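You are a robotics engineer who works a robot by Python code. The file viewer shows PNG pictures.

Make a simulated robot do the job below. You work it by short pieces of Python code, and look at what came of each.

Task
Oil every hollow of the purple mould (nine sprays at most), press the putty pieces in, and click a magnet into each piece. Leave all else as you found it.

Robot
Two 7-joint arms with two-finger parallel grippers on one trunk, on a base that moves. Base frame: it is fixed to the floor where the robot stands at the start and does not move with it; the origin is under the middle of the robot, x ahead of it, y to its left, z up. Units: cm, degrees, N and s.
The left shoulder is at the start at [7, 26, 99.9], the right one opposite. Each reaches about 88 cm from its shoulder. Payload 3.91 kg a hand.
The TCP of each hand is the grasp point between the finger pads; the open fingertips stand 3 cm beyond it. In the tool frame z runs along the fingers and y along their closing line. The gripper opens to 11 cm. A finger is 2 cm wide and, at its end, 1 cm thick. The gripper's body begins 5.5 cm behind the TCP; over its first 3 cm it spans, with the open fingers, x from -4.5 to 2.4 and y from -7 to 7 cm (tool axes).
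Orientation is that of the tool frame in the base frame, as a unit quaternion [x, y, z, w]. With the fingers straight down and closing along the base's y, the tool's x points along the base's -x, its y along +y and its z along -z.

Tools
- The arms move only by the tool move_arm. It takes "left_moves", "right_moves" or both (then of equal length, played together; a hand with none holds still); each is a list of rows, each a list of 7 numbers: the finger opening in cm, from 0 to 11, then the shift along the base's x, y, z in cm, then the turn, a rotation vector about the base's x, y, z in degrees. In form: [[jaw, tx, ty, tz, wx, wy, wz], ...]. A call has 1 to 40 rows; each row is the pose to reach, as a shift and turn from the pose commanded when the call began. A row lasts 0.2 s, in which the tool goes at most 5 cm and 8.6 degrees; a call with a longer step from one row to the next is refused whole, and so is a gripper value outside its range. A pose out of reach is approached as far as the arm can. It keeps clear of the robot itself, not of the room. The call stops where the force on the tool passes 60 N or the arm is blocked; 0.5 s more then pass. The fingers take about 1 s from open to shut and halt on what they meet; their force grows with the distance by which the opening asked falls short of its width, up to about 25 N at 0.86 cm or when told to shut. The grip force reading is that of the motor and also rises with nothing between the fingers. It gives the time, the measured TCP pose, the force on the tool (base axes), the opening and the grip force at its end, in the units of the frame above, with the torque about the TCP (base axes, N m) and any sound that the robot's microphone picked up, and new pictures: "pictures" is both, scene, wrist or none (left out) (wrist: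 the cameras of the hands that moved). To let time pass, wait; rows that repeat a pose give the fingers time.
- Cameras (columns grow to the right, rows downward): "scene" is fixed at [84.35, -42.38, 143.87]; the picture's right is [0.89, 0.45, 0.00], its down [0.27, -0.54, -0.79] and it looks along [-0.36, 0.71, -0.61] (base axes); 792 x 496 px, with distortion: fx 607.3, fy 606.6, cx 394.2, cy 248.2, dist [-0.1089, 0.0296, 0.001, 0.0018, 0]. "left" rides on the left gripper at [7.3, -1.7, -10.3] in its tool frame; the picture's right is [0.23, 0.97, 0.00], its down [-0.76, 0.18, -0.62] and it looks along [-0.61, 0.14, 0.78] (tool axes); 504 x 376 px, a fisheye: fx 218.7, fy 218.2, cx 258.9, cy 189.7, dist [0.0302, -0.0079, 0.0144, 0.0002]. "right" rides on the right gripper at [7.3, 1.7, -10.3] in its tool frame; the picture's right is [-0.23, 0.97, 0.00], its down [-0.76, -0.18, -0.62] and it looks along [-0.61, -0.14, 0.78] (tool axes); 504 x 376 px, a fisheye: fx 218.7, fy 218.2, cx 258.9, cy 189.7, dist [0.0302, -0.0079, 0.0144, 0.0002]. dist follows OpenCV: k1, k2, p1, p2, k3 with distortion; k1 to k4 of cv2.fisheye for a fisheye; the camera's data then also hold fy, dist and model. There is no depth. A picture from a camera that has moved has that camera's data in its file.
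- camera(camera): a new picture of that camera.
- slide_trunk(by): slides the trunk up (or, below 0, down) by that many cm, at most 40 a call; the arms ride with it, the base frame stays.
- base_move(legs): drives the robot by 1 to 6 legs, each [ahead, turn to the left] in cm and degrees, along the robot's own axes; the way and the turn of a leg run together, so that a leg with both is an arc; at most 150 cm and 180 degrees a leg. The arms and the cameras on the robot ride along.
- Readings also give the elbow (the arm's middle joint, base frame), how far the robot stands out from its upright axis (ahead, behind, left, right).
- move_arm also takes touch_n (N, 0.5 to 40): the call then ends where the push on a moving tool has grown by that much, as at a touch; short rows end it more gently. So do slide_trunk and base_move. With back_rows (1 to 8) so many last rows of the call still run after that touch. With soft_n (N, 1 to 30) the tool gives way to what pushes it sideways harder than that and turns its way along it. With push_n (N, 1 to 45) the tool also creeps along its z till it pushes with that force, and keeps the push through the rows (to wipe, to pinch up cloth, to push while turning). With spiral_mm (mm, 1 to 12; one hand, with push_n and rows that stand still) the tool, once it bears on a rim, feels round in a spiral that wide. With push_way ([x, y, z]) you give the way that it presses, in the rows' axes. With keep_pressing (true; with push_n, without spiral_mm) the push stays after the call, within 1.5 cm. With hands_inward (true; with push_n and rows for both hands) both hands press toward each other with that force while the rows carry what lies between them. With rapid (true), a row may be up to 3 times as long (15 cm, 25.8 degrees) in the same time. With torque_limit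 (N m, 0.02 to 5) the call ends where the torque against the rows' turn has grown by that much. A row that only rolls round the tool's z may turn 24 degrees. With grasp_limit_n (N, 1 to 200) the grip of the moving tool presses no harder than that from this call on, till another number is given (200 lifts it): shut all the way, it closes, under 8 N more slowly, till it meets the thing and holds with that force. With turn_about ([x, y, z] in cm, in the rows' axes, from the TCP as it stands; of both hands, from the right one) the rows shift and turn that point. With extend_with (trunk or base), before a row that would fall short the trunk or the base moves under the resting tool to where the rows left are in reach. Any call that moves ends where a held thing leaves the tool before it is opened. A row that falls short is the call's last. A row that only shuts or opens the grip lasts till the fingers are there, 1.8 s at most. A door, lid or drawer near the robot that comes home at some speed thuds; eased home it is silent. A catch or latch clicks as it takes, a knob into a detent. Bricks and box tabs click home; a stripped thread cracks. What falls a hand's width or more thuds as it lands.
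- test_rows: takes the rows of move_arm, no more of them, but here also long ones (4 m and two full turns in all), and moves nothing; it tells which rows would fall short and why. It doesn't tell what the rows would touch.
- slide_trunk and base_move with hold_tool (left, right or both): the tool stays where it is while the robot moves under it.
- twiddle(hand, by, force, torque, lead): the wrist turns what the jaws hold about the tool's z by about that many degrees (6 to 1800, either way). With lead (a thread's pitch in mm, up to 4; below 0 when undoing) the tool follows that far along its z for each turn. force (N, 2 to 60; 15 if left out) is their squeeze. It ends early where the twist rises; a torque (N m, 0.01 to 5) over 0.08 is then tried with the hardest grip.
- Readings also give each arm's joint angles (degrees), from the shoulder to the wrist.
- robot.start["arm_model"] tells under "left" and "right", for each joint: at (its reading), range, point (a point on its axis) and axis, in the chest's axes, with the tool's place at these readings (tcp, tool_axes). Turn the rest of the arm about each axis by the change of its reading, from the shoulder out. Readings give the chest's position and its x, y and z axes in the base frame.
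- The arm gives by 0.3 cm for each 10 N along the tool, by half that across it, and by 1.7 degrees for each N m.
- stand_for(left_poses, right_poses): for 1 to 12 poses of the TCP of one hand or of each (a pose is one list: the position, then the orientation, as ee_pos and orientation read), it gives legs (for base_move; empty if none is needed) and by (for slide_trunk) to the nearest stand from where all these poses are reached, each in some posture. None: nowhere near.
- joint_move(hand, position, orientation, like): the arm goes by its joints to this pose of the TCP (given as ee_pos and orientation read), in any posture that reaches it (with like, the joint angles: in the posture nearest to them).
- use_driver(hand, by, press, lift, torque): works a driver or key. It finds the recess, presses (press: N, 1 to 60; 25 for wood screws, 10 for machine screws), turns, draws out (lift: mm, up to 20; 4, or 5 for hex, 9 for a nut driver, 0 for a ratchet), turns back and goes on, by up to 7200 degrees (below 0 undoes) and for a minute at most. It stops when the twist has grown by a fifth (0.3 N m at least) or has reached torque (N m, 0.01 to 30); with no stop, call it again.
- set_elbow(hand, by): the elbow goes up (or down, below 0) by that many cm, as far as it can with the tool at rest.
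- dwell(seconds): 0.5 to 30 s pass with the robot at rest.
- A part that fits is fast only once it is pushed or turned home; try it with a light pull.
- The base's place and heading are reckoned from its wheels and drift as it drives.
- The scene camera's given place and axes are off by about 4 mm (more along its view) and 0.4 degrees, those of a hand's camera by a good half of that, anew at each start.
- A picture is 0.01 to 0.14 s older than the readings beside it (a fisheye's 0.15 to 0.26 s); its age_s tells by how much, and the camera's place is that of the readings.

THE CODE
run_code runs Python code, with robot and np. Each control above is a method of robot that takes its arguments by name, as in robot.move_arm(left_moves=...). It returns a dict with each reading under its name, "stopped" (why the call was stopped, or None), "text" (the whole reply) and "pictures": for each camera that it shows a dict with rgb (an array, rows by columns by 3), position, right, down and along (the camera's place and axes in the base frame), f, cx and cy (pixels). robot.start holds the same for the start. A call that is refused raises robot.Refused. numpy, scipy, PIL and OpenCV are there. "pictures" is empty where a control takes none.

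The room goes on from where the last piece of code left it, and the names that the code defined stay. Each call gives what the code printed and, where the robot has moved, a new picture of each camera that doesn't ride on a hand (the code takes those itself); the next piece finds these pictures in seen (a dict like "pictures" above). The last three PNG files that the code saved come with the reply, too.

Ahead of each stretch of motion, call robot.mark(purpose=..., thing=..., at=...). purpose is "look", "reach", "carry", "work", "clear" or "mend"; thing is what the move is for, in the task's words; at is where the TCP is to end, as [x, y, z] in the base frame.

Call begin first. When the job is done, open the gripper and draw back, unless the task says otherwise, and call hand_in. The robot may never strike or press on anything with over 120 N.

Request:
begin()

```text
The code runs in /workdir/runs/start0.
time: 0.0
left_ee_pos: [45.41, 43.05, 106.65]
left_orientation: [0.0, 1.0, 0.0, 0.002]
left_wrist_force: [0.3, 0.9, 0.0]
left_moment: [-0.01, -0.04, 0.03]
left_opening: 10.98
left_gripper_force: 0.1
left_joint angles: [-19.4, 146.7, 28.4, 91.4, -83.6, 51.9, 119.3]
left_elbow: [20.39, 45.68, 129.51]
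right_ee_pos: [31.42, -3.74, 106.74]
right_orientation: [0.0, 1.0, 0.0, 0.0]
right_wrist_force: [0.6, -0.2, 0.1]
right_moment: [0.0, -0.02, 0.0]
right_opening: 11.02
right_gripper_force: 0.0
right_joint angles: [140.7, 8.9, -79.0, 112.1, -83.6, 52.9, -158.4]
right_elbow: [30.56, -28.75, 129.57]
trunk travel left (down, up): [-50.9, 43.1]
robot x, y, heading: [-0.16, -0.22, -0.0]
stands out: [50.6, 28.4, 53.7, 35.5]
chest position: [-0.09, 0.0, 99.85]
chest axes: [[1.0, 0.0, -0.0001], [0.0, 1.0, -0.0001], [0.0001, 0.0001, 1.0]]
at 0 s; pictures: scene
```

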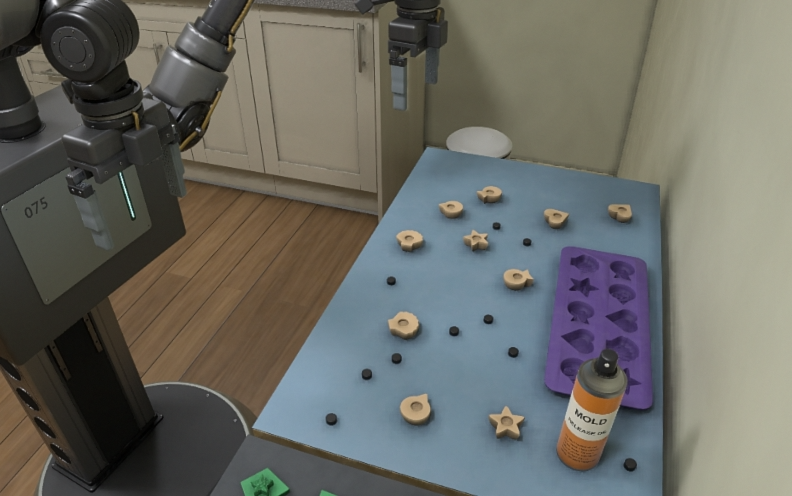

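```python
from PIL import Image
import cv2, json
print(robot.start.keys())
for k,v in robot.start.items():
    if k not in('pictures','text'): print(k, v)
P={}
for c in ['scene','left','right']:
    r=robot.camera(camera=c)
    p=r['pictures'][c]; P[c]=p
    print({k:v for k,v in p.items() if k!='rgb'})
    im=Image.fromarray(p['rgb']); im=im.resize((im.width*2,im.height*2),Image.LANCZOS); im.save(f'{c}0.png')
```

```text
dict_keys(['stopped', 'text', 'time', 'left_ee_pos', 'left_orientation', 'left_wrist_force', 'left_moment', 'left_opening', 'left_gripper_force', 'left_joint angles', 'left_elbow', 'right_ee_pos', 'right_orientation', 'right_wrist_force', 'right_moment', 'right_opening', 'right_gripper_force', 'right_joint angles', 'right_elbow', 'trunk travel left (down, up)', 'robot x, y, heading', 'stands out', 'chest position', 'chest axes', 'pictures', 'arm_model'])
stopped None
time 0.0
left_ee_pos [45.41, 43.05, 106.65]
left_orientation [0.0, 1.0, 0.0, 0.002]
left_wrist_force [0.3, 0.9, 0.0]
left_moment [-0.01, -0.04, 0.03]
left_opening 10.98
left_gripper_force 0.1
left_joint angles [-19.4, 146.7, 28.4, 91.4, -83.6, 51.9, 119.3]
left_elbow [20.39, 45.68, 129.51]
right_ee_pos [31.42, -3.74, 106.74]
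right_orientation [0.0, 1.0, 0.0, 0.0]
right_wrist_force [0.6, -0.2, 0.1]
right_moment [0.0, -0.02, 0.0]
right_opening 11.02
right_gripper_force 0.0
right_joint angles [140.7, 8.9, -79.0, 112.1, -83.6, 52.9, -158.4]
right_elbow [30.56, -28.75, 129.57]
trunk travel left (down, up) [-50.9, 43.1]
robot x, y, heading [-0.16, -0.22, -0.0]
stands out [50.6, 28.4, 53.7, 35.5]
chest position [-0.09, 0.0, 99.85]
chest axes [[1.0, 0.0, -0.0001], [0.0, 1.0, -0.0001], [0.0001, 0.0001, 1.0]]
arm_model {'left': {'at': [-19.38, 146.68, 28.36, 91.37, -83.65, 51.86, 119.25], 'range': [[-66.0, 170.0], [-23.0, 147.0], [-147.0, 147.0], [2.0, 144.0], [-84.0, 84.0], [-115.0, 115.0], [-172.0, 172.0]], 'point': [[6.99, 18.76, 0.01], [6.99, 26.0, 0.01], [10.13, 32.24, 8.96], [20.32, 45.55, 29.7], [42.36, 37.71, 30.64], [45.35, 43.03, 25.86], [45.38, 43.02, 20.36]], 'axis': [[0.0, -1.0, -0.0001], [0.9434, 0.0, -0.3316], [-0.2771, -0.5492, -0.7884], [0.2878, 0.7354, -0.6135], [-0.299, -0.5396, -0.7871], [-0.8724, 0.4887, -0.0037], [-0.0037, 0.001, 1.0]], 'slides': [False, False, False, False, False, False, False], 'tcp': [45.42, 43.01, 6.86], 'tool_axes': [[-1.0, 0.0001, -0.0037], [0.0001, 1.0, -0.001], [0.0037, -0.001, -1.0]]}, 'right': {'at': [140.69, 8.87, -78.96, 112.09, -83.65, 52.94, -158.4], 'range': [[-66.0, 170.0], [-23.0, 147.0], [-147.0, 147.0], [2.0, 144.0], [-84.0, 84.0], [-115.0, 115.0], [-172.0, 172.0]], 'point': [[6.99, -18.79, 0.01], [6.99, -26.03, 0.0], [14.09, -27.78, 8.68], [30.51, -28.86, 29.67], [25.66, -5.97, 30.6], [31.41, -3.69, 25.93], [31.41, -3.69, 20.43]], 'axis': [[0.0, -1.0, -0.0001], [0.7738, 0.0001, -0.6335], [0.6259, -0.1542, 0.7645], [-0.7782, -0.1893, 0.5989], [0.5603, 0.2218, 0.7981], [-0.3682, 0.9297, 0.0002], [0.0001, 0.0002, -1.0]], 'slides': [False, False,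 False, False, False, False, False], 'tcp': [31.41, -3.69, 6.93], 'tool_axes': [[-1.0, -0.0001, -0.0001], [-0.0001, 1.0, 0.0002], [0.0001, 0.0002, -1.0]]}}
{'position': array([ 84.35, -42.38, 143.87]), 'right': array([0.8933, 0.4495, 0.    ]), 'down': array([ 0.273 , -0.5426, -0.7944]), 'along': array([-0.3571,  0.7096, -0.6074]), 'f': 607.3, 'cx': 394.2, 'cy': 248.2, 'fy': 606.6, 'dist': array([-0.1089,  0.0296,  0.001 ,  0.0018,  0.    ]), 'model': 'radial', 'age_s': 0.119}
{'position': array([ 38.2 ,  41.35, 116.9 ]), 'right': array([-0.2267,  0.974 , -0.0041]), 'down': array([0.7595, 0.1795, 0.6251]), 'along': array([ 0.6097,  0.1386, -0.7805]), 'f': 218.7, 'cx': 258.9, 'cy': 189.7, 'fy': 218.2, 'dist': array([ 0.0302, -0.0079,  0.0144,  0.0002]), 'model': 'fisheye', 'age_s': 0.171}
{'position': array([ 24.25,  -2.  , 117.12]), 'right': array([ 2.268e-01,  9.740e-01, -1.000e-04]), 'down': array([ 0.7612, -0.1772,  0.6238]), 'along': array([ 0.6076, -0.1416, -0.7816]), 'f': 218.7, 'cx': 258.9, 'cy': 189.7, 'fy': 218.2, 'dist': array([ 0.0302, -0.0079,  0.0144,  0.0002]), 'model': 'fisheye', 'age_s': 0.192}
at 0 s; pictures: scene0.png, left0.png, right0.png
```

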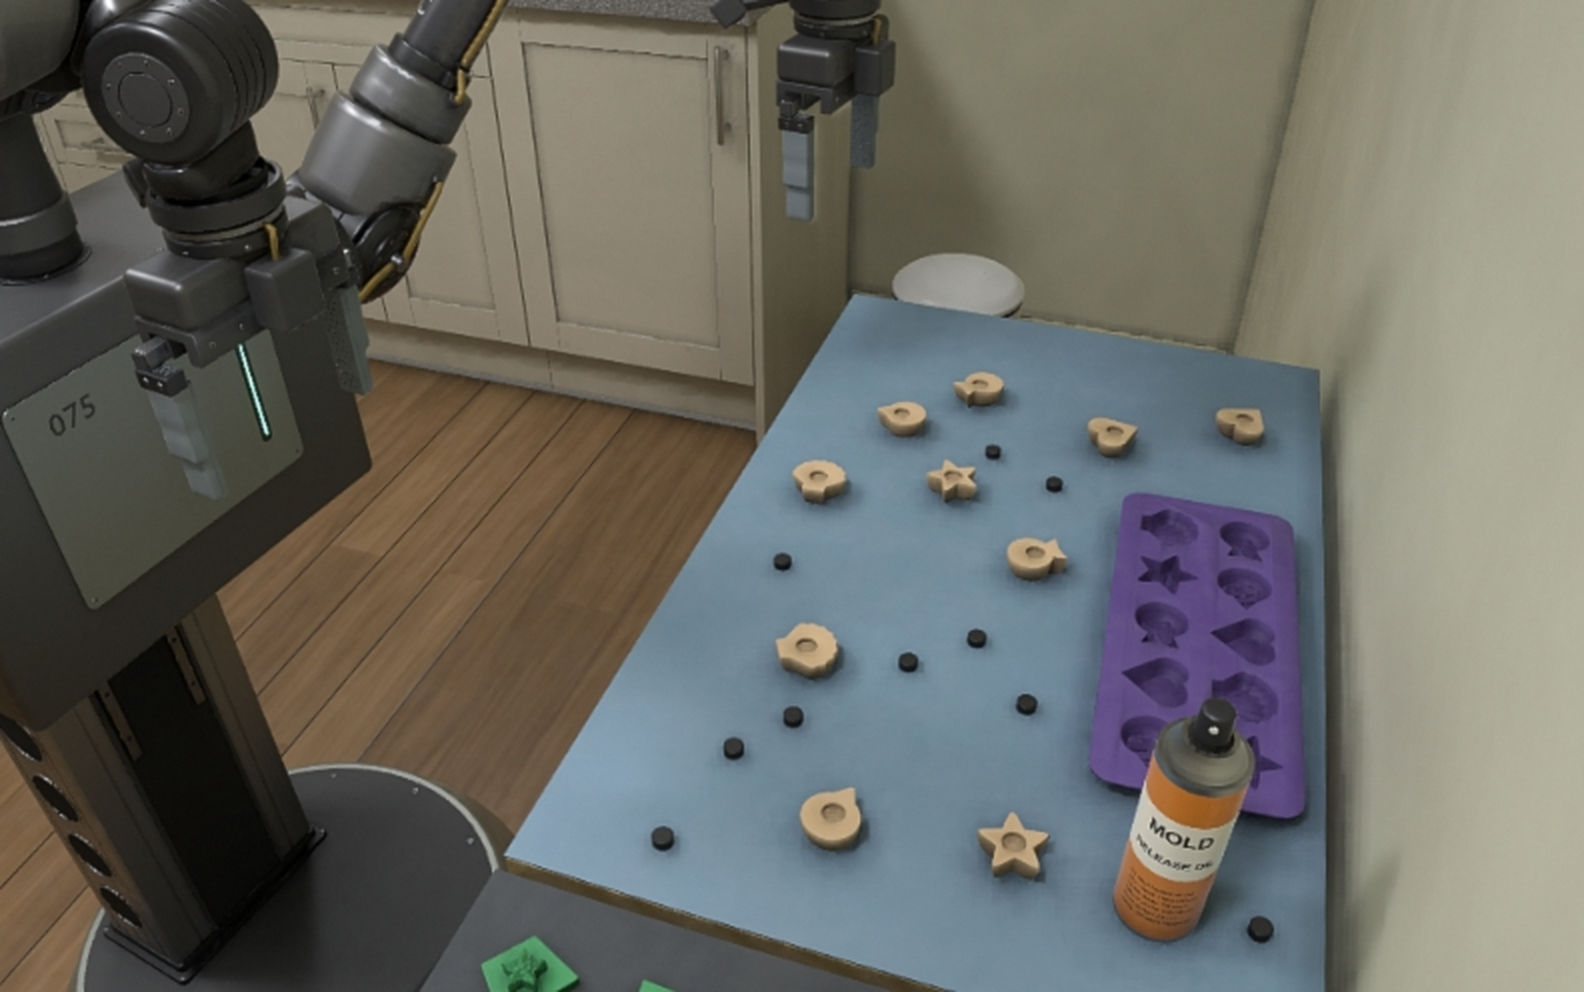

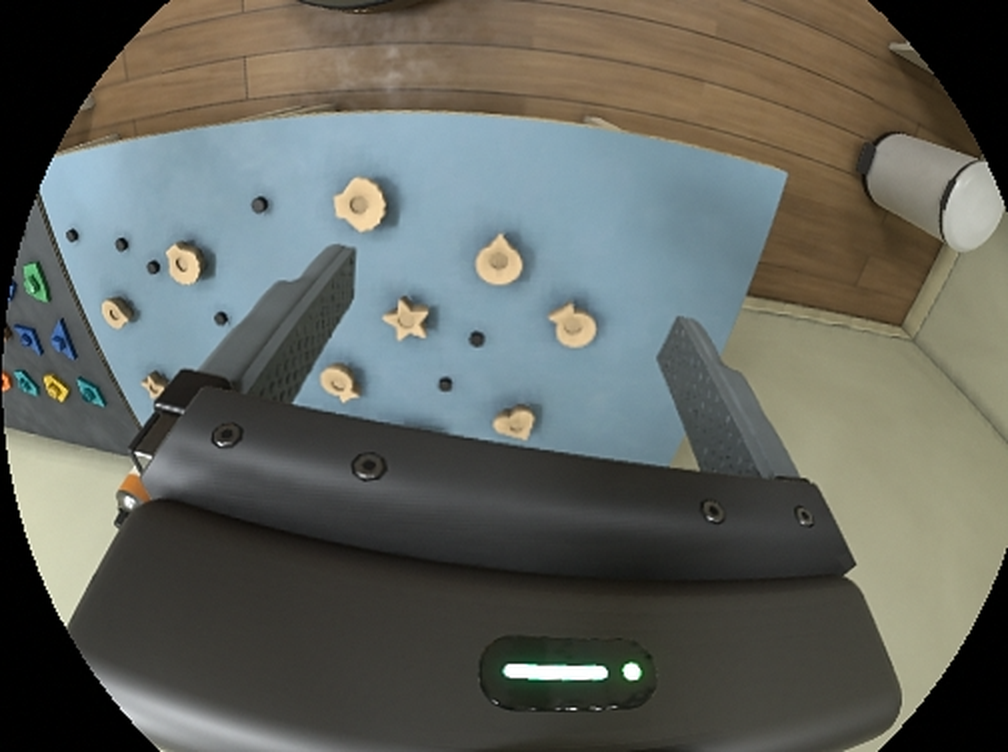

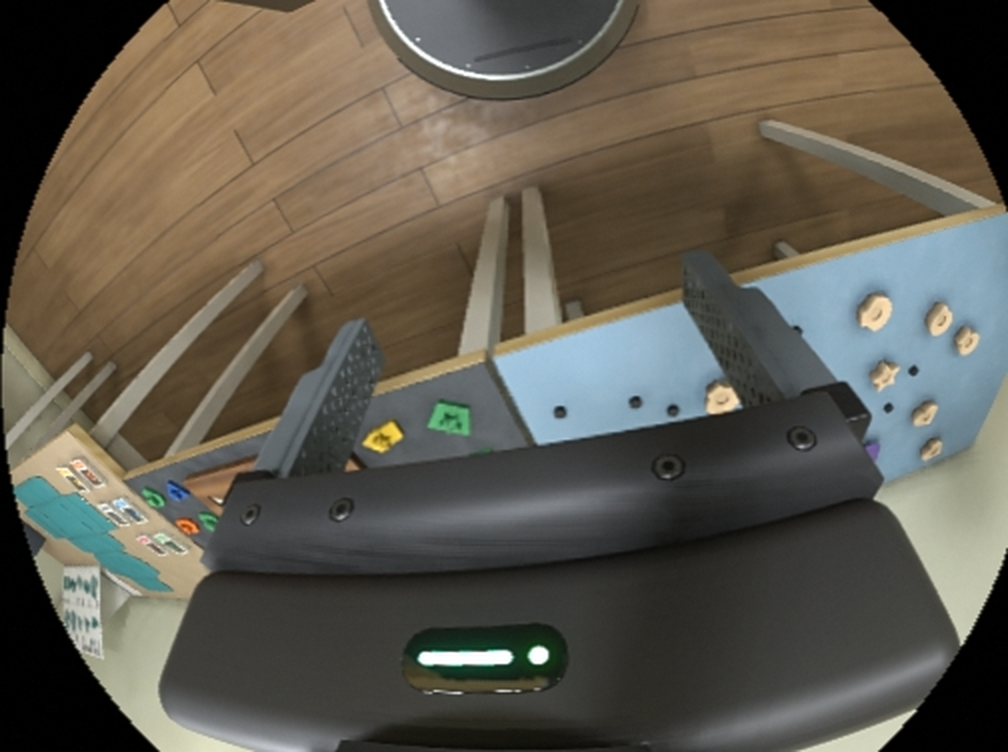

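```python
from scipy.spatial.transform import Rotation as Rot
from scipy.optimize import least_squares
def Rm(p): return np.array([p['right'],p['down'],p['along']],float)
def Kmat(p): return np.array([[p['f'],0,p['cx']],[0,p['fy'],p['cy']],[0,0,1.]])
def proj(p,X):
    X=np.atleast_2d(np.asarray(X,float)); c=(X-p['position'])@Rm(p).T
    if p['model']=='fisheye':
        r=np.hypot(c[:,0],c[:,1]); th=np.arctan2(r,c[:,2]); k=p['dist']
        td=th*(1+k[0]*th**2+k[1]*th**4+k[2]*th**6+k[3]*th**8)
        s=td/np.maximum(r,1e-9)
        return np.c_[p['f']*c[:,0]*s+p['cx'],p['fy']*c[:,1]*s+p['cy']]
    x=c[:,0]/c[:,2]; y=c[:,1]/c[:,2]; k1,k2,p1,p2,k3=p['dist']; r2=x*x+y*y
    d=1+k1*r2+k2*r2**2+k3*r2**3
    xd=x*d+2*p1*x*y+p2*(r2+2*x*x); yd=y*d+p1*(r2+2*y*y)+2*p2*x*y
    return np.c_[p['f']*xd+p['cx'],p['fy']*yd+p['cy']]
def rays(p,uv):
    uv=np.atleast_2d(np.asarray(uv,float))
    if p['model']=='fisheye':
        x=(uv[:,0]-p['cx'])/p['f']; y=(uv[:,1]-p['cy'])/p['fy']; td=np.hypot(x,y); th=td.copy(); k=p['dist']
        for i in range(20):
            f=th*(1+k[0]*th**2+k[1]*th**4+k[2]*th**6+k[3]*th**8)-td
            th-=f/(1+3*k[0]*th**2+5*k[1]*th**4+7*k[2]*th**6+9*k[3]*th**8)
        s=np.sin(th)/np.maximum(td,1e-9); c=np.c_[x*s,y*s,np.cos(th)]
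    else:
        n=cv2.undistortPoints(uv.reshape(-1,1,2),Kmat(p),np.array(p['dist'],float)).reshape(-1,2)
        c=np.c_[n,np.ones(len(n))]
    d=c@Rm(p); return d/np.linalg.norm(d,axis=1)[:,None]
def onz(p,uv,z):
    d=rays(p,uv); t=(z-p['position'][2])/d[:,2]; return p['position']+d*t[:,None]
def tri(obs):
    A=np.zeros((3,3)); b=np.zeros(3)
    for p,uv in obs:
        d=rays(p,uv)[0]; M=np.eye(3)-np.outer(d,d); A+=M; b+=M@p['position']
    X=np.linalg.solve(A,b)
    return X,[np.round(proj(p,X)[0]-uv,1) for p,uv in obs]
def ortho(p,z,x0,x1,y0,y1,s=20,grid=None):
    # top view: up = +x, left = +y
    xs=x1-(np.arange(int((x1-x0)*s))+.5)/s; ys=y1-(np.arange(int((y1-y0)*s))+.5)/s
    X,Y=np.meshgrid(xs,ys,indexing='ij')
    uv=proj(p,np.c_[X.ravel(),Y.ravel(),np.full(X.size,z)]).astype(np.float32)
    im=cv2.remap(p['rgb'],uv[:,0].reshape(X.shape),uv[:,1].reshape(X.shape),cv2.INTER_CUBIC)
    if grid:
        im=im.copy()
        for x in np.arange(np.ceil(x0/grid)*grid,x1,grid):
            r=int((x1-x)*s); cv2.line(im,(0,r),(12,r),(255,255,0),1); cv2.putText(im,f'{x:g}',(14,r+4),0,0.4,(255,255,0),1)
        for y in np.arange(np.ceil(y0/grid)*grid,y1,grid):
            c=int((y1-y)*s); cv2.line(im,(c,0),(c,12),(255,255,0),1); cv2.putText(im,f'{y:g}',(c-8,24),0,0.4,(255,255,0),1)
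    return im
def save(im,n): Image.fromarray(np.ascontiguousarray(im)).save(n)
def crop(p,u0,v0,u1,v1,k=6):
    return cv2.resize(p['rgb'][v0:v1,u0:u1],None,fx=k,fy=k,interpolation=cv2.INTER_CUBIC)
def darkc(p,uv,r=8):
    u,v=int(round(uv[0])),int(round(uv[1])); g=p['rgb'][v-r:v+r+1,u-r:u+r+1].astype(float).mean(2)
    bg=np.percentile(g,75); lo=g.min(); w=np.clip((bg*0.55+lo*0.45-g)/(0.3*(bg-lo))+.5,0,1)
    yy,xx=np.mgrid[-r:r+1,-r:r+1]; return np.array([u+(w*xx).sum()/w.sum(),v+(w*yy).sum()/w.sum()])
S,L,Rr=P['scene'],P['left'],P['right']
pairs=[((782,561),(260,205)),((993,452),(477,339)),((1054,484),(446,384)),((908,662),(221,318)),((793,716),(153,267)),((733,748),(122,244)),((662,838),(72,235))]
for a,b in pairs:
    a=darkc(S,np.array(a)/2); b=darkc(L,np.array(b)/2,6)
    print(tri([(S,a),(L,b)]))
for a,b in [((662,838),(560,412)),((733,748),(635,402)),((793,716),(673,410)),((993,452),(913,371)),((1054,484),(888,408))]:
    a=darkc(S,np.array(a)/2); b=darkc(Rr,np.array(b)/2,5)
    print(tri([(S,a),(Rr,b)]))
save(crop(S,530,230,670,490,5),'a.png')
```

```text
(array([51.35803352, 21.41207579, 82.5641796 ]), [array([-1.9,  0.1]), array([0.7, 1.4])])
(array([61.26701851, 42.63475291, 82.63158623]), [array([-1.2,  0.7]), array([0.5, 1.2])])
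(array([67.44271361, 40.42014268, 82.66459611]), [array([-1.2,  0.8]), array([0.4, 1.1])])
(array([64.29540641, 15.44903194, 82.68925904]), [array([-2.2,  0.5]), array([0.6, 1.3])])
(array([59.27669596,  7.2701317 , 82.6687718 ]), [array([-2.6,  0.2]), array([0.8, 1.4])])
(array([57.00148855,  3.06174276, 82.65558404]), [array([-2.8, -0. ]), array([0.9, 1.4])])
(array([56.54289561, -5.2097509 , 82.66878447]), [array([-3.4, -0.3]), array([1. , 1.4])])
(array([56.7283655 , -4.88479295, 82.25940427]), [array([-0.5,  0.4]), array([0.3, 0.1])])
(array([57.17115923,  3.40993328, 82.31848423]), [array([-0.3,  0.3]), array([0.2, 0.1])])
(array([59.47360749,  7.64749372, 82.41443843]), [array([-0.1,  0.1]), array([0., 0.])])
(array([61.37797129, 42.95353065, 82.59632945]), [array([-0.,  0.]), array([0., 0.])])
(array([67.5532806 , 40.76323131, 82.61173321]), [array([-0. ,  0.1]), array([0.1, 0. ])])
at 0 s; pictures: a.png
```

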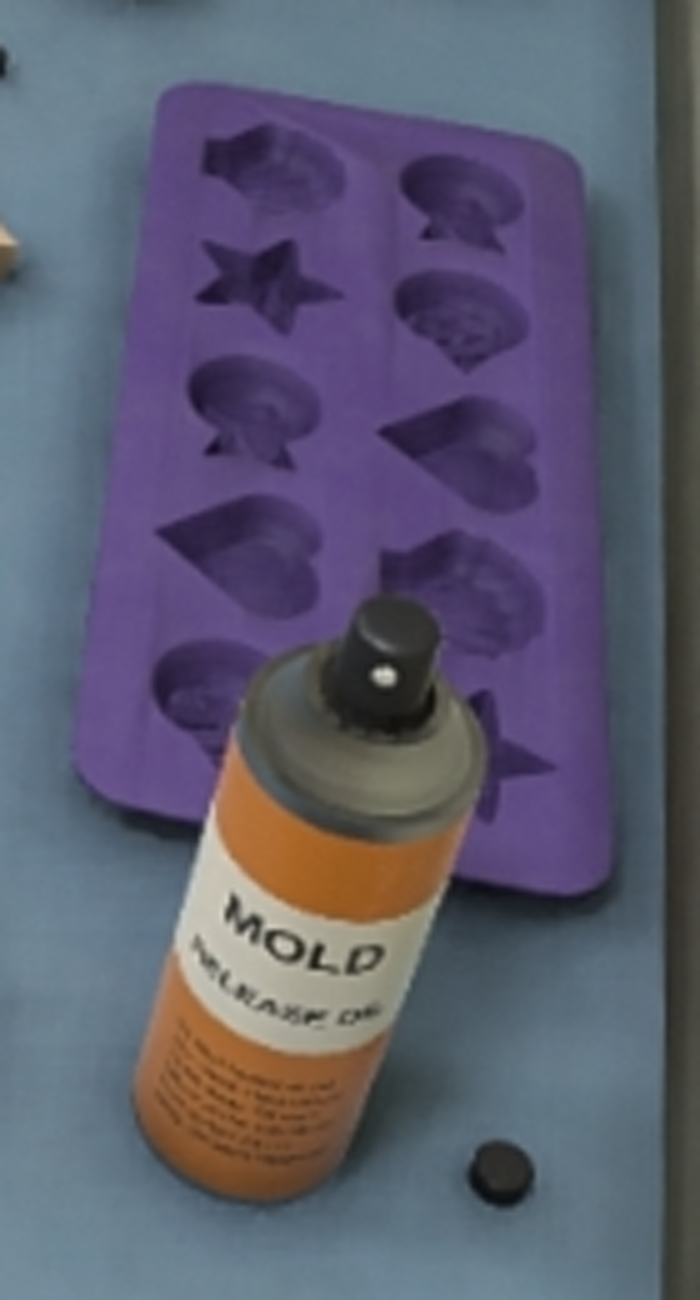

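```python
save(ortho(S,83.4,40,100,-15,70,s=16,grid=5),'a.png')
save(ortho(L,83.4,40,100,-15,70,s=16,grid=5),'b.png')
save(ortho(S,83.8,68,96,5,45,s=30,grid=2),'c.png')
```

```text
at 0 s; pictures: a.png, b.png, c.png
```

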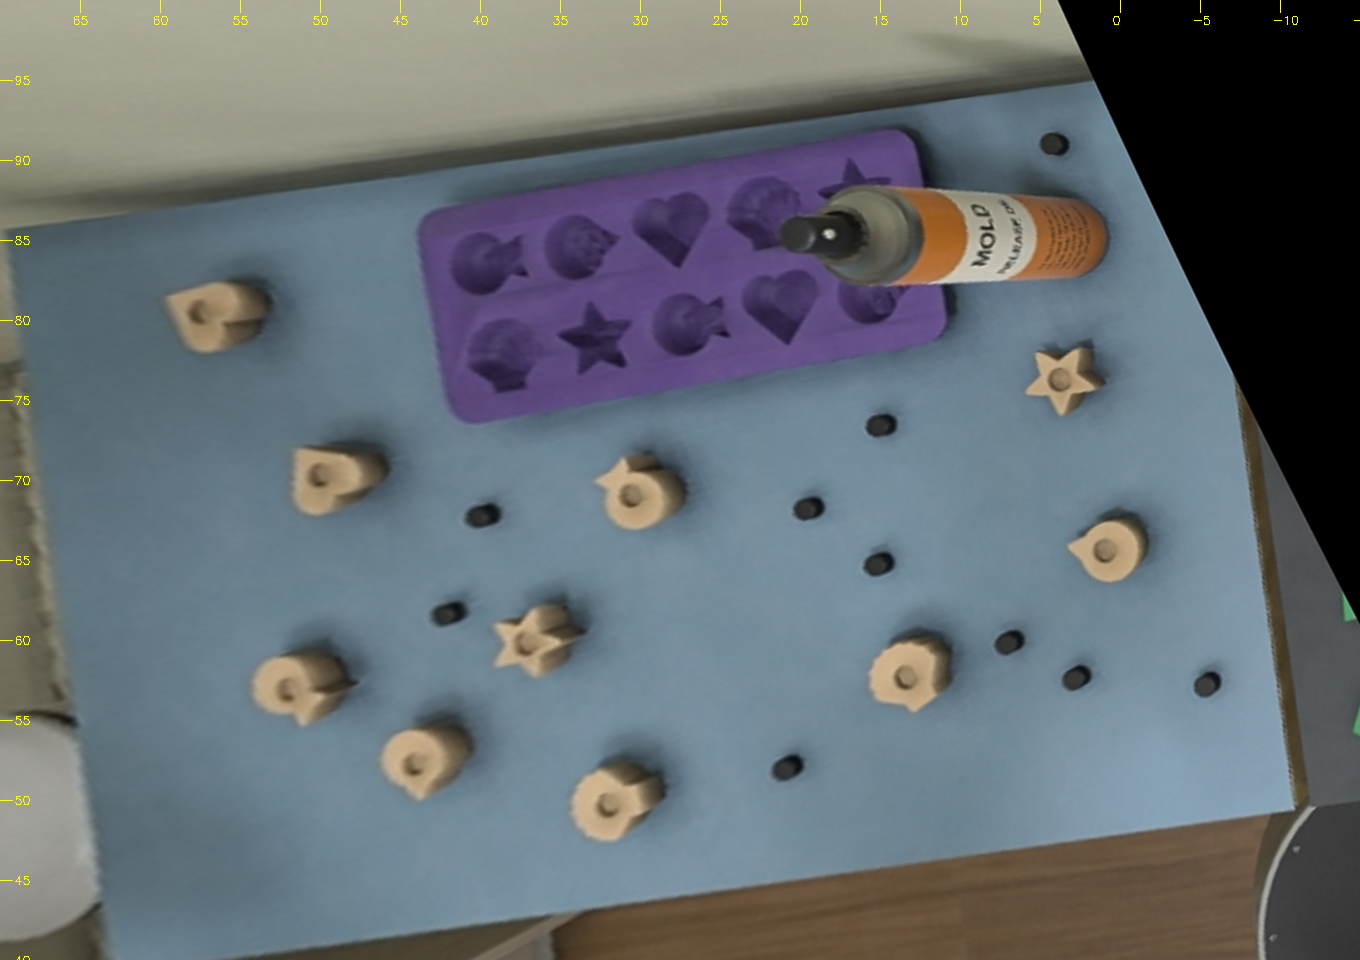

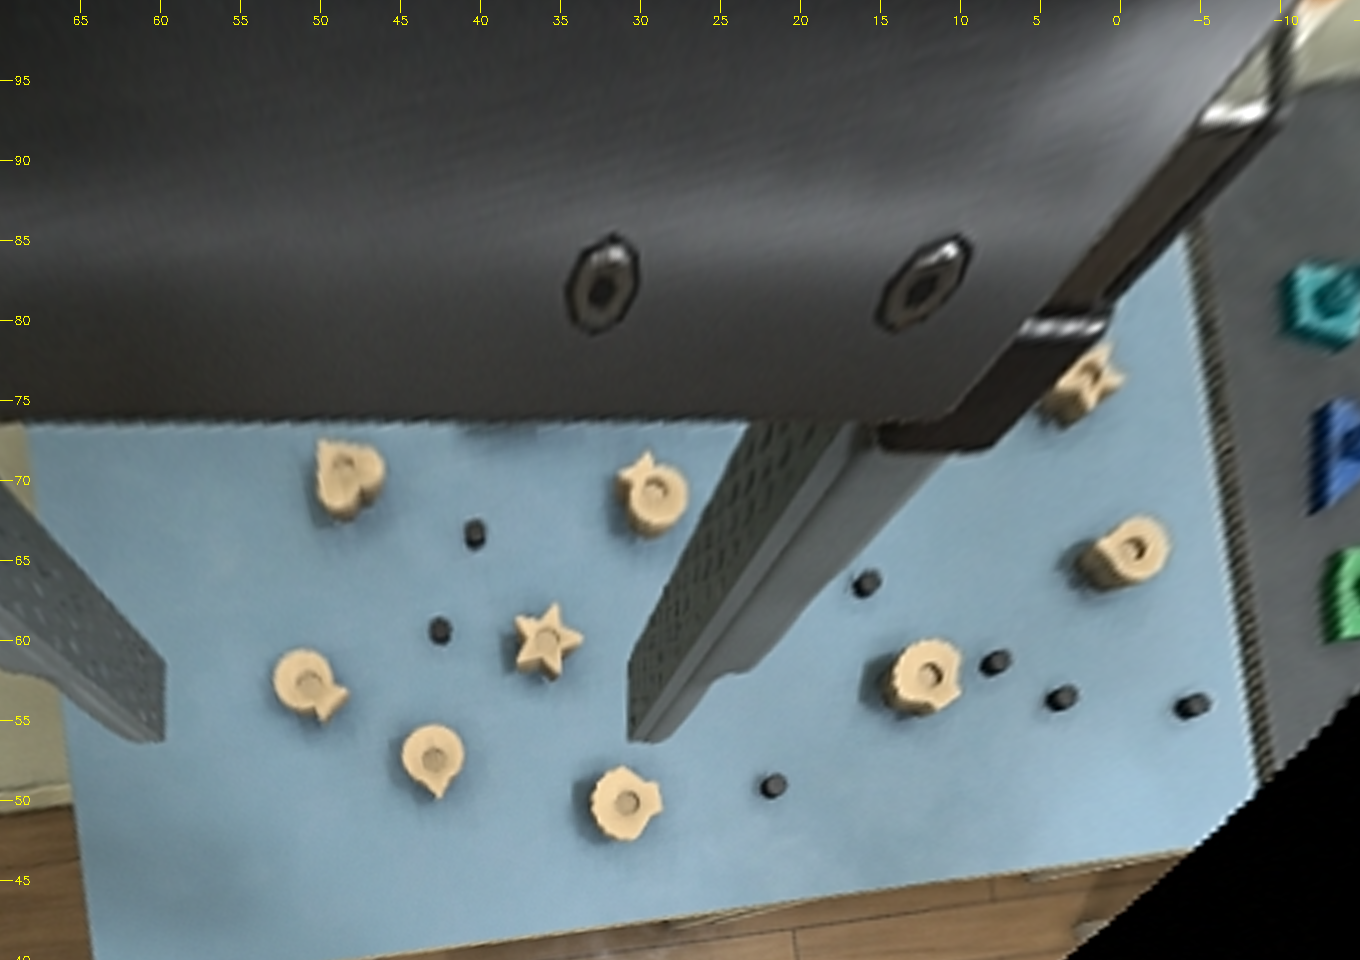

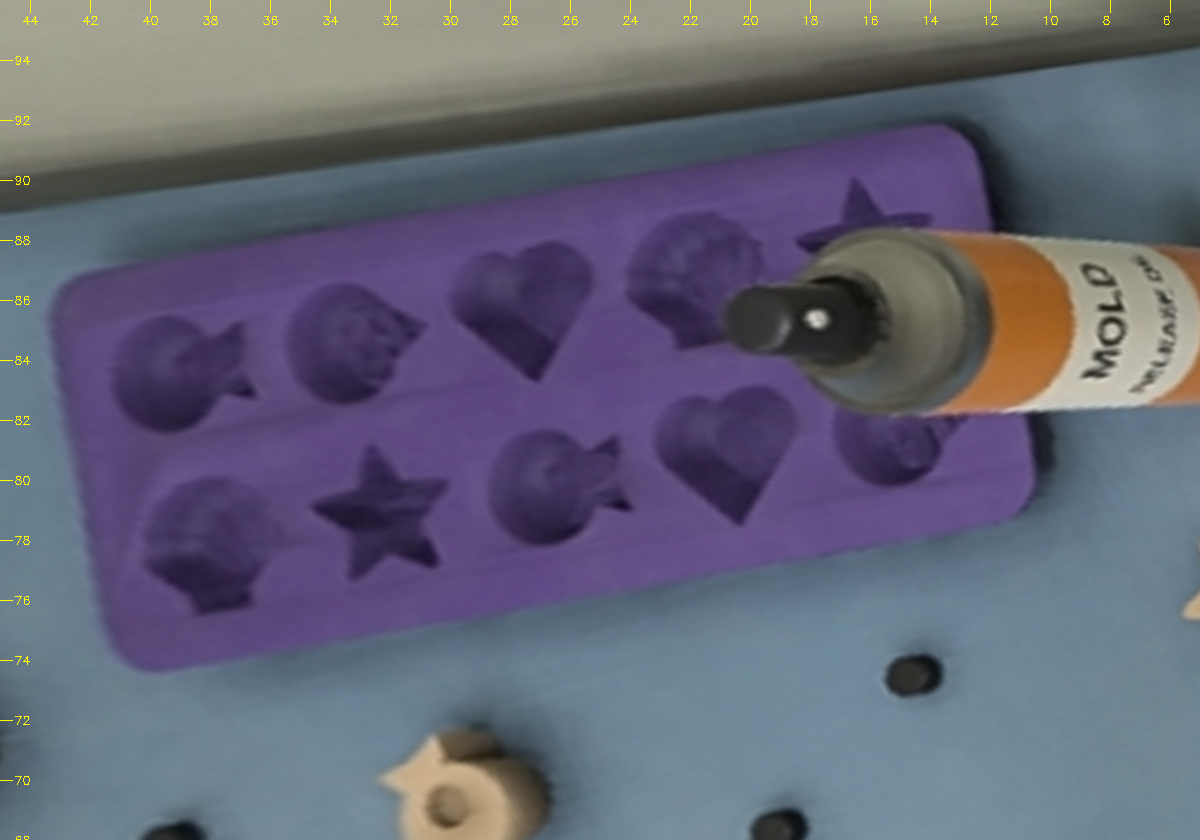

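```python
# pocket centres from the two top views (ortho coordinates at z=83.4)
def o2w(c,r,x1=100,y1=70,s=16,z=83.4): return np.array([x1-r/s,y1-c/s,z])
for nm,a,b in [('fishA',(288,690),(310,685)),('berryA',(418,764),(435,760)),('shellA',(609,805),(627,802)),('starA',(527,644),(546,641)),('heartA',(322,476),(344,467)),('fishB',(632,495),(657,490)),('shellB',(907,678),(930,675)),('berryB',(1105,551),(1133,551))]:
    print(nm,tri([(S,proj(S,o2w(*a))[0]),(L,proj(L,o2w(*b))[0])]))
# table corners
for uv in [(506,857),(855,295),(1319,369),(1326,980)]:
    print(onz(S,np.array(uv)/2,82.0))
save(crop(S,540,335,650,480,7),'a.png')
save(crop(S,0,0,260,300,4),'b.png')
save(crop(S,370,170,650,350,5),'c.png')
```

```text
fishA (array([57.0640533 , 50.61511096, 84.06461554]), [array([-1.2,  0.7]), array([0.5, 1.4])])
berryA (array([52.43619342, 42.88839435, 83.95778593]), [array([-1. ,  0.4]), array([0.4, 1.1])])
shellA (array([49.8602041 , 31.08723994, 83.97916961]), [array([-1.2,  0.2]), array([0.5, 1.2])])
starA (array([59.82887266, 36.07905924, 83.95153727]), [array([-1.4,  0.6]), array([0.5, 1.3])])
heartA (array([70.33859135, 48.47175911, 84.12735972]), [array([-0.9,  0.7]), array([0.3, 0.9])])
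fishB (array([69.06027928, 29.31081962, 84.11122813]), [array([-1.8,  0.9]), array([0.6, 1.4])])
shellB (array([57.68251559, 12.56117347, 84.04839349]), [array([-2. ,  0.2]), array([0.6, 1.2])])
berryB (array([65.41019625,  0.210038  , 84.07935255]), [array([-3.5,  0.3]), array([0.9, 1.6])])
[[ 48.86010238 -10.27775587  82.        ]]
[[38.31190945 65.03164559 82.        ]]
[[85.71421269 72.34420516 82.        ]]
[[95.23046286  3.37510226 82.        ]]
at 0 s; pictures: a.png, b.png, c.png
```

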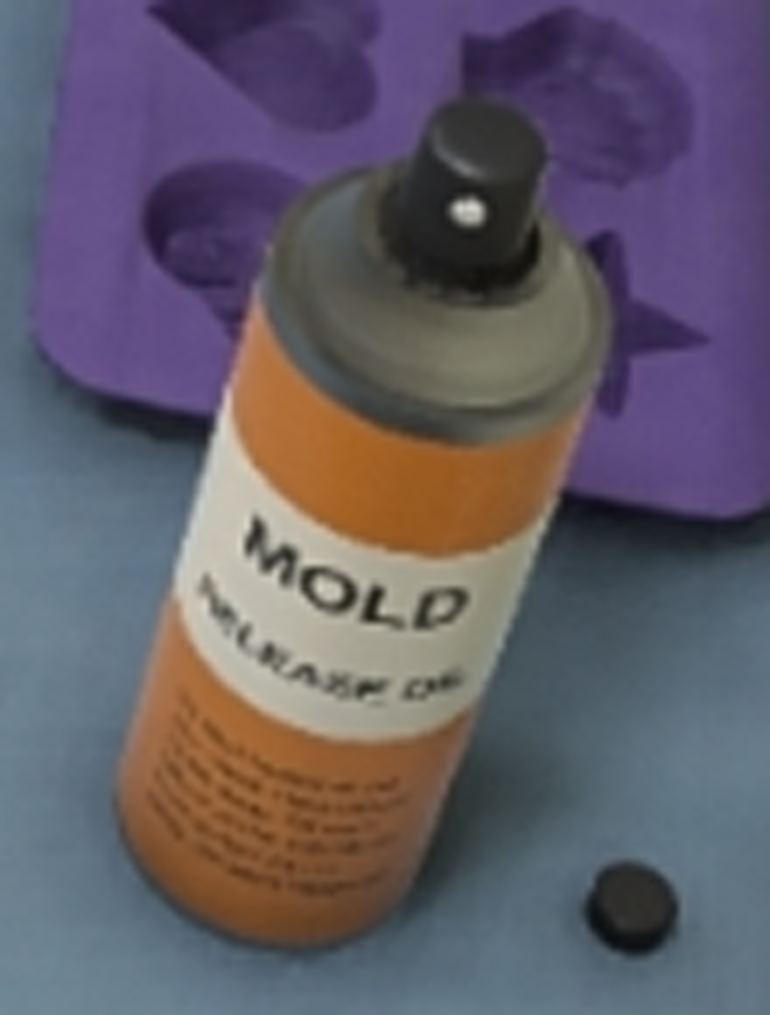

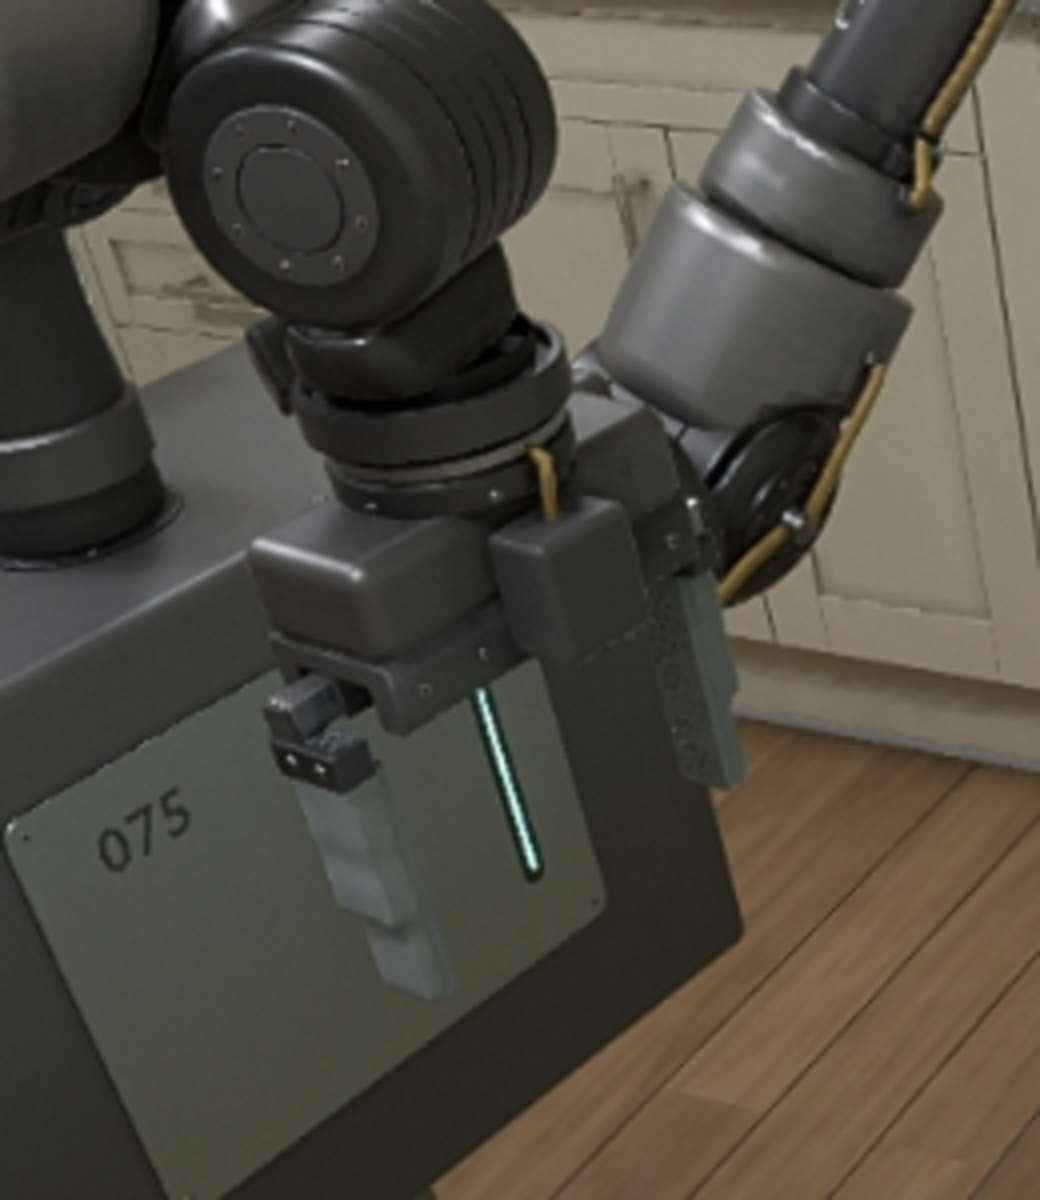

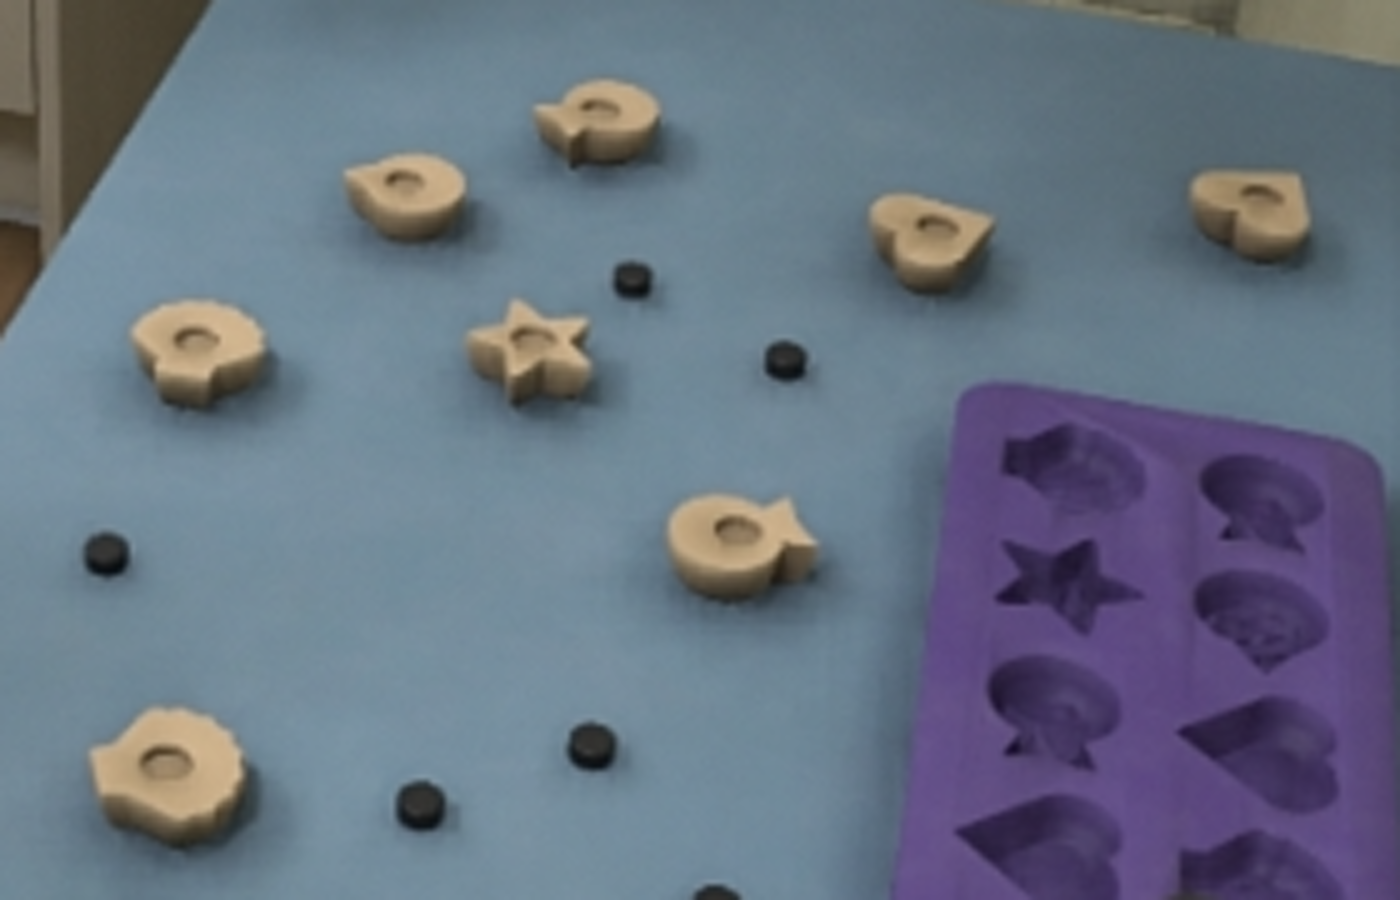

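```python
def vline(obs):
    A=np.zeros((2,2)); b=np.zeros(2)
    for p,uv in obs:
        d=rays(p,uv)[0][:2]; d/=np.linalg.norm(d); M=np.eye(2)-np.outer(d,d); A+=M; b+=M@p['position'][:2]
    return np.linalg.solve(A,b)
TH=np.radians(8.0); eu=np.array([np.cos(TH),np.sin(TH),0]); ev=np.array([-np.sin(TH),np.cos(TH),0]); ez=np.array([0,0,1.])
def T(X): X=np.asarray(X,float); return np.round([X[:2]@eu[:2],X[:2]@ev[:2]],2)
c=vline([(S,(1236/2,345/2)),(L,(916/2,340/2))]); print('wall corner',c,T(c))
print('floor corner',T(onz(L,(916/2,340/2),8)[0]),T(onz(L,(905/2,328/2),0)[0]))
for uv in [(506,857),(855,295),(1319,369),(1326,980)]:
    print(T(onz(S,np.array(uv)/2,82.2)[0]))
def onplane(p,uv,n,c):
    d=rays(p,uv)[0]; n=np.asarray(n,float); t=(c-n@p['position'])/(n@d); return p['position']+t*d
print('chest corner',onplane(S,(186,232),[0,1,0],18.),onplane(S,(186,232),[1,0,0],14.),onplane(S,(165,102),[0,1,0],18.))
print('column',onz(S,(92,488),30),onz(S,(163,416),30),onz(S,(92,488),25),onz(S,(163,416),25))
# legs from right camera
for uv in [(532,188),(500,198),(765,127),(785,247),(575,305)]: print('leg',T(onz(Rr,np.array(uv)/2,0)[0]))
# can
b=crop(S,540,335,650,480,7)
def c2(u,v): return np.array([540+(u+.5)/7-.5,335+(v+.5)/7-.5])
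bot=onz(S,[c2(260,947),c2(122,830),c2(405,890),c2(180,915),c2(350,930)],82.2); print(bot)
f=least_squares(lambda q:np.hypot(bot[:,0]-q[0],bot[:,1]-q[1])-q[2],[85,4,2.6]); print(f.x)
for nm,uv in [('btn top',c2(487,137)),('nozzle',c2(467,212)),('shoulder centre',c2(440,290))]:
    print(nm,onplane(S,uv,[0,1,0],f.x[1]-(0.9 if nm=='nozzle' else 0)))
```

```text
wall corner [ 68.87537531 211.3520634 ] [ 97.62 199.71]
floor corner [ 96.46 196.19] [ 96.04 196.41]
[ 47.05 -17.1 ]
[47.09 58.7 ]
[94.89 59.34]
[ 94.72 -10.05]
chest corner [12.55081176 18.         81.59473072] [14.         16.78129561 82.85168905] [ 14.91751739  18.         106.80241906]
column [[ -2.06816981 -11.77015318  30.        ]] [[-1.65536177  9.62554958 30.        ]] [[ -5.86276759 -10.42608333  25.        ]] [[-5.43183327 11.90909878 25.        ]]
leg [ 51.52 -12.06]
leg [ 51.06 -21.03]
leg [52.94 55.53]
leg [91.54 57.84]
leg [ 90.06 -12.25]
[[85.642457    1.61633982 82.2       ]
 [82.97645883  2.8290221  82.2       ]
 [87.58032656  3.72990229 82.2       ]
 [84.28814529  1.64033999 82.2       ]
 [86.91950468  2.5751977  82.2       ]]
[85.07543548  4.03156319  2.45804638]
btn top [85.06875494  4.03156319 99.05969621]
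nozzle [85.10995344  3.13156319 98.39303747]
shoulder centre [85.10365909  4.03156319 95.76901438]
at 0 s; pictures: none, as the robot has not moved
```

```python
AM=robot.start['arm_model']
def rotm(a,t):
    a=a/np.linalg.norm(a); K=np.array([[0,-a[2],a[1]],[a[2],0,-a[0]],[-a[1],a[0],0]]); return np.eye(3)+np.sin(t)*K+(1-np.cos(t))*K@K
AMn={h:{k:np.array(v,float) for k,v in AM[h].items()} for h in AM}
def fk(h,q,full=False):
    m=AMn[h]; R=np.eye(3); t=np.zeros(3); pts=[]; axs=[]
    for i in range(7):
        p=m['point'][i]; pts.append(R@p+t); axs.append(R@m['axis'][i])
        Ri=rotm(m['axis'][i],np.radians(q[i]-m['at'][i])); t=t+R@(p-Ri@p); R=R@Ri
    X=R@m['tcp']+t; Rt=R@m['tool_axes'].T
    return (X,Rt,np.array(pts),np.array(axs)) if full else (X,Rt)
def ik(h,X,Rt,q0,it=60,center=0.15):
    m=AMn[h]; lo,hi=m['range'].T; q=np.array(q0,float); mid=(lo+hi)/2; hw=(hi-lo)/2
    for k in range(it):
        x,r,pts,axs=fk(h,q,True)
        e=np.r_[X-x,20*Rot.from_matrix(Rt@r.T).as_rotvec()]
        J=np.r_[np.cross(axs,x-pts).T,20*axs.T]
        s=(q-mid)/hw
        g=-np.sign(s)*np.abs(s)**5*center*(1 if k<it-10 else 0)
        W=np.ones(7)
        for rep in range(2):
            Jw=J*W; Jp=(W[:,None]*Jw.T)@np.linalg.inv(Jw@Jw.T+0.5*np.eye(6))
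            dq=Jp@e+(np.eye(7)-Jp@J)@(g*W)
            bad=((q>=hi-1e-6)&(dq>0))|((q<=lo+1e-6)&(dq<0))
            if not bad.any(): break
            W[bad]=0
        dq*=min(1,0.35/np.abs(dq).max())
        q=np.clip(q+np.degrees(dq),lo,hi)
    x,r=fk(h,q); err=np.linalg.norm(np.r_[X-x,20*Rot.from_matrix(Rt@r.T).as_rotvec()])
    return q,err,np.min(np.minimum(q-lo,hi-q))
def Rz(d): return Rot.from_euler('z',d,degrees=True).as_matrix()
RD=np.diag([-1.,1,-1])
def down(yaw): return Rz(yaw)@RD
q0={h:AMn[h]['at'] for h in AMn}
import time; t0=time.time()
for zc in [100,112,125]:
    print('chest z',zc,'  rows: ahead; columns: y')
    for x in [20,28,36,44,52,58,64]:
        row=[]
        for y in [-20,-10,0,10,20,30]:
            q,e,mg=ik('left',np.array([x,y,87-zc]),down(0),q0['left'])
            row.append(f'{mg:4.0f}' if e<0.2 else '   -')
        print(x,' '.join(row),np.round(q))
print(time.time()-t0)
```

```text
chest z 100   rows: ahead; columns: y
20    -    -    -    -    -    - [-11. 147.  -2. 144. -17.  37. 172.]
28    -    -    -    -    -    - [-18. 147.  17. 144. -36.  29. 172.]
36    -    -    -    -    -    - [-25. 147.  24. 139. -40.  22. 172.]
44    -    -    -    -    -    4 [-42. 142.  46. 124. -61.  25. 168.]
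52    -    -    -    -    -    0 [-49. 147.  48. 105. -65.  28. 156.]
58    -    -    -    -    -    - [-64. 147.  69.  86. -84.  22. 140.]
64    -    -    -    -    -    - [-66. 147.  72.  78. -84.  19. 133.]
chest z 112   rows: ahead; columns: y
20    -    -    -    -    -    - [-49. 147.   7. 144. -25.   5. 165.]
28    -    -    -    -    -    - [-47. 147.  17. 144. -33.   0. 172.]
36    -    -    -    -    -    - [-47. 147.  23. 140. -37.  -2. 172.]
44    -    -    -    -    -    4 [-57. 143.  41. 124. -53.   7. 168.]
52    -    -    -    -    -    0 [-63. 147.  45. 106. -56.  14. 158.]
58    -    -    -    -    -    - [-66. 147.  49.  94. -57.  17. 150.]
64    -    -    -    -    -    - [-66. 147.  46.  87. -51.  18. 146.]
chest z 125   rows: ahead; columns: y
20    -    -    -    -    -    - [-66. 147.  -3. 144.  -8. -22. 153.]
28    -    -    -    -    -    - [-66. 147.  15. 144. -28. -25. 172.]
36    -    -    -    -    -    - [-66. 147.  17. 132. -26. -15. 164.]
44    -    -    -    -    -    - [-66. 147.  22. 120. -28.  -5. 161.]
52    -    -    -    -    -    - [-66. 147.  25. 109. -28.   3. 157.]
58    -    -    -    -    -    - [-66. 147.  26. 102. -26.   7. 154.]
64    -    -    -    -    -    - [-66. 147.  30.  97. -31.   7. 152.]
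6.93007755279541
at 0 s; pictures: none, as the robot has not moved
```

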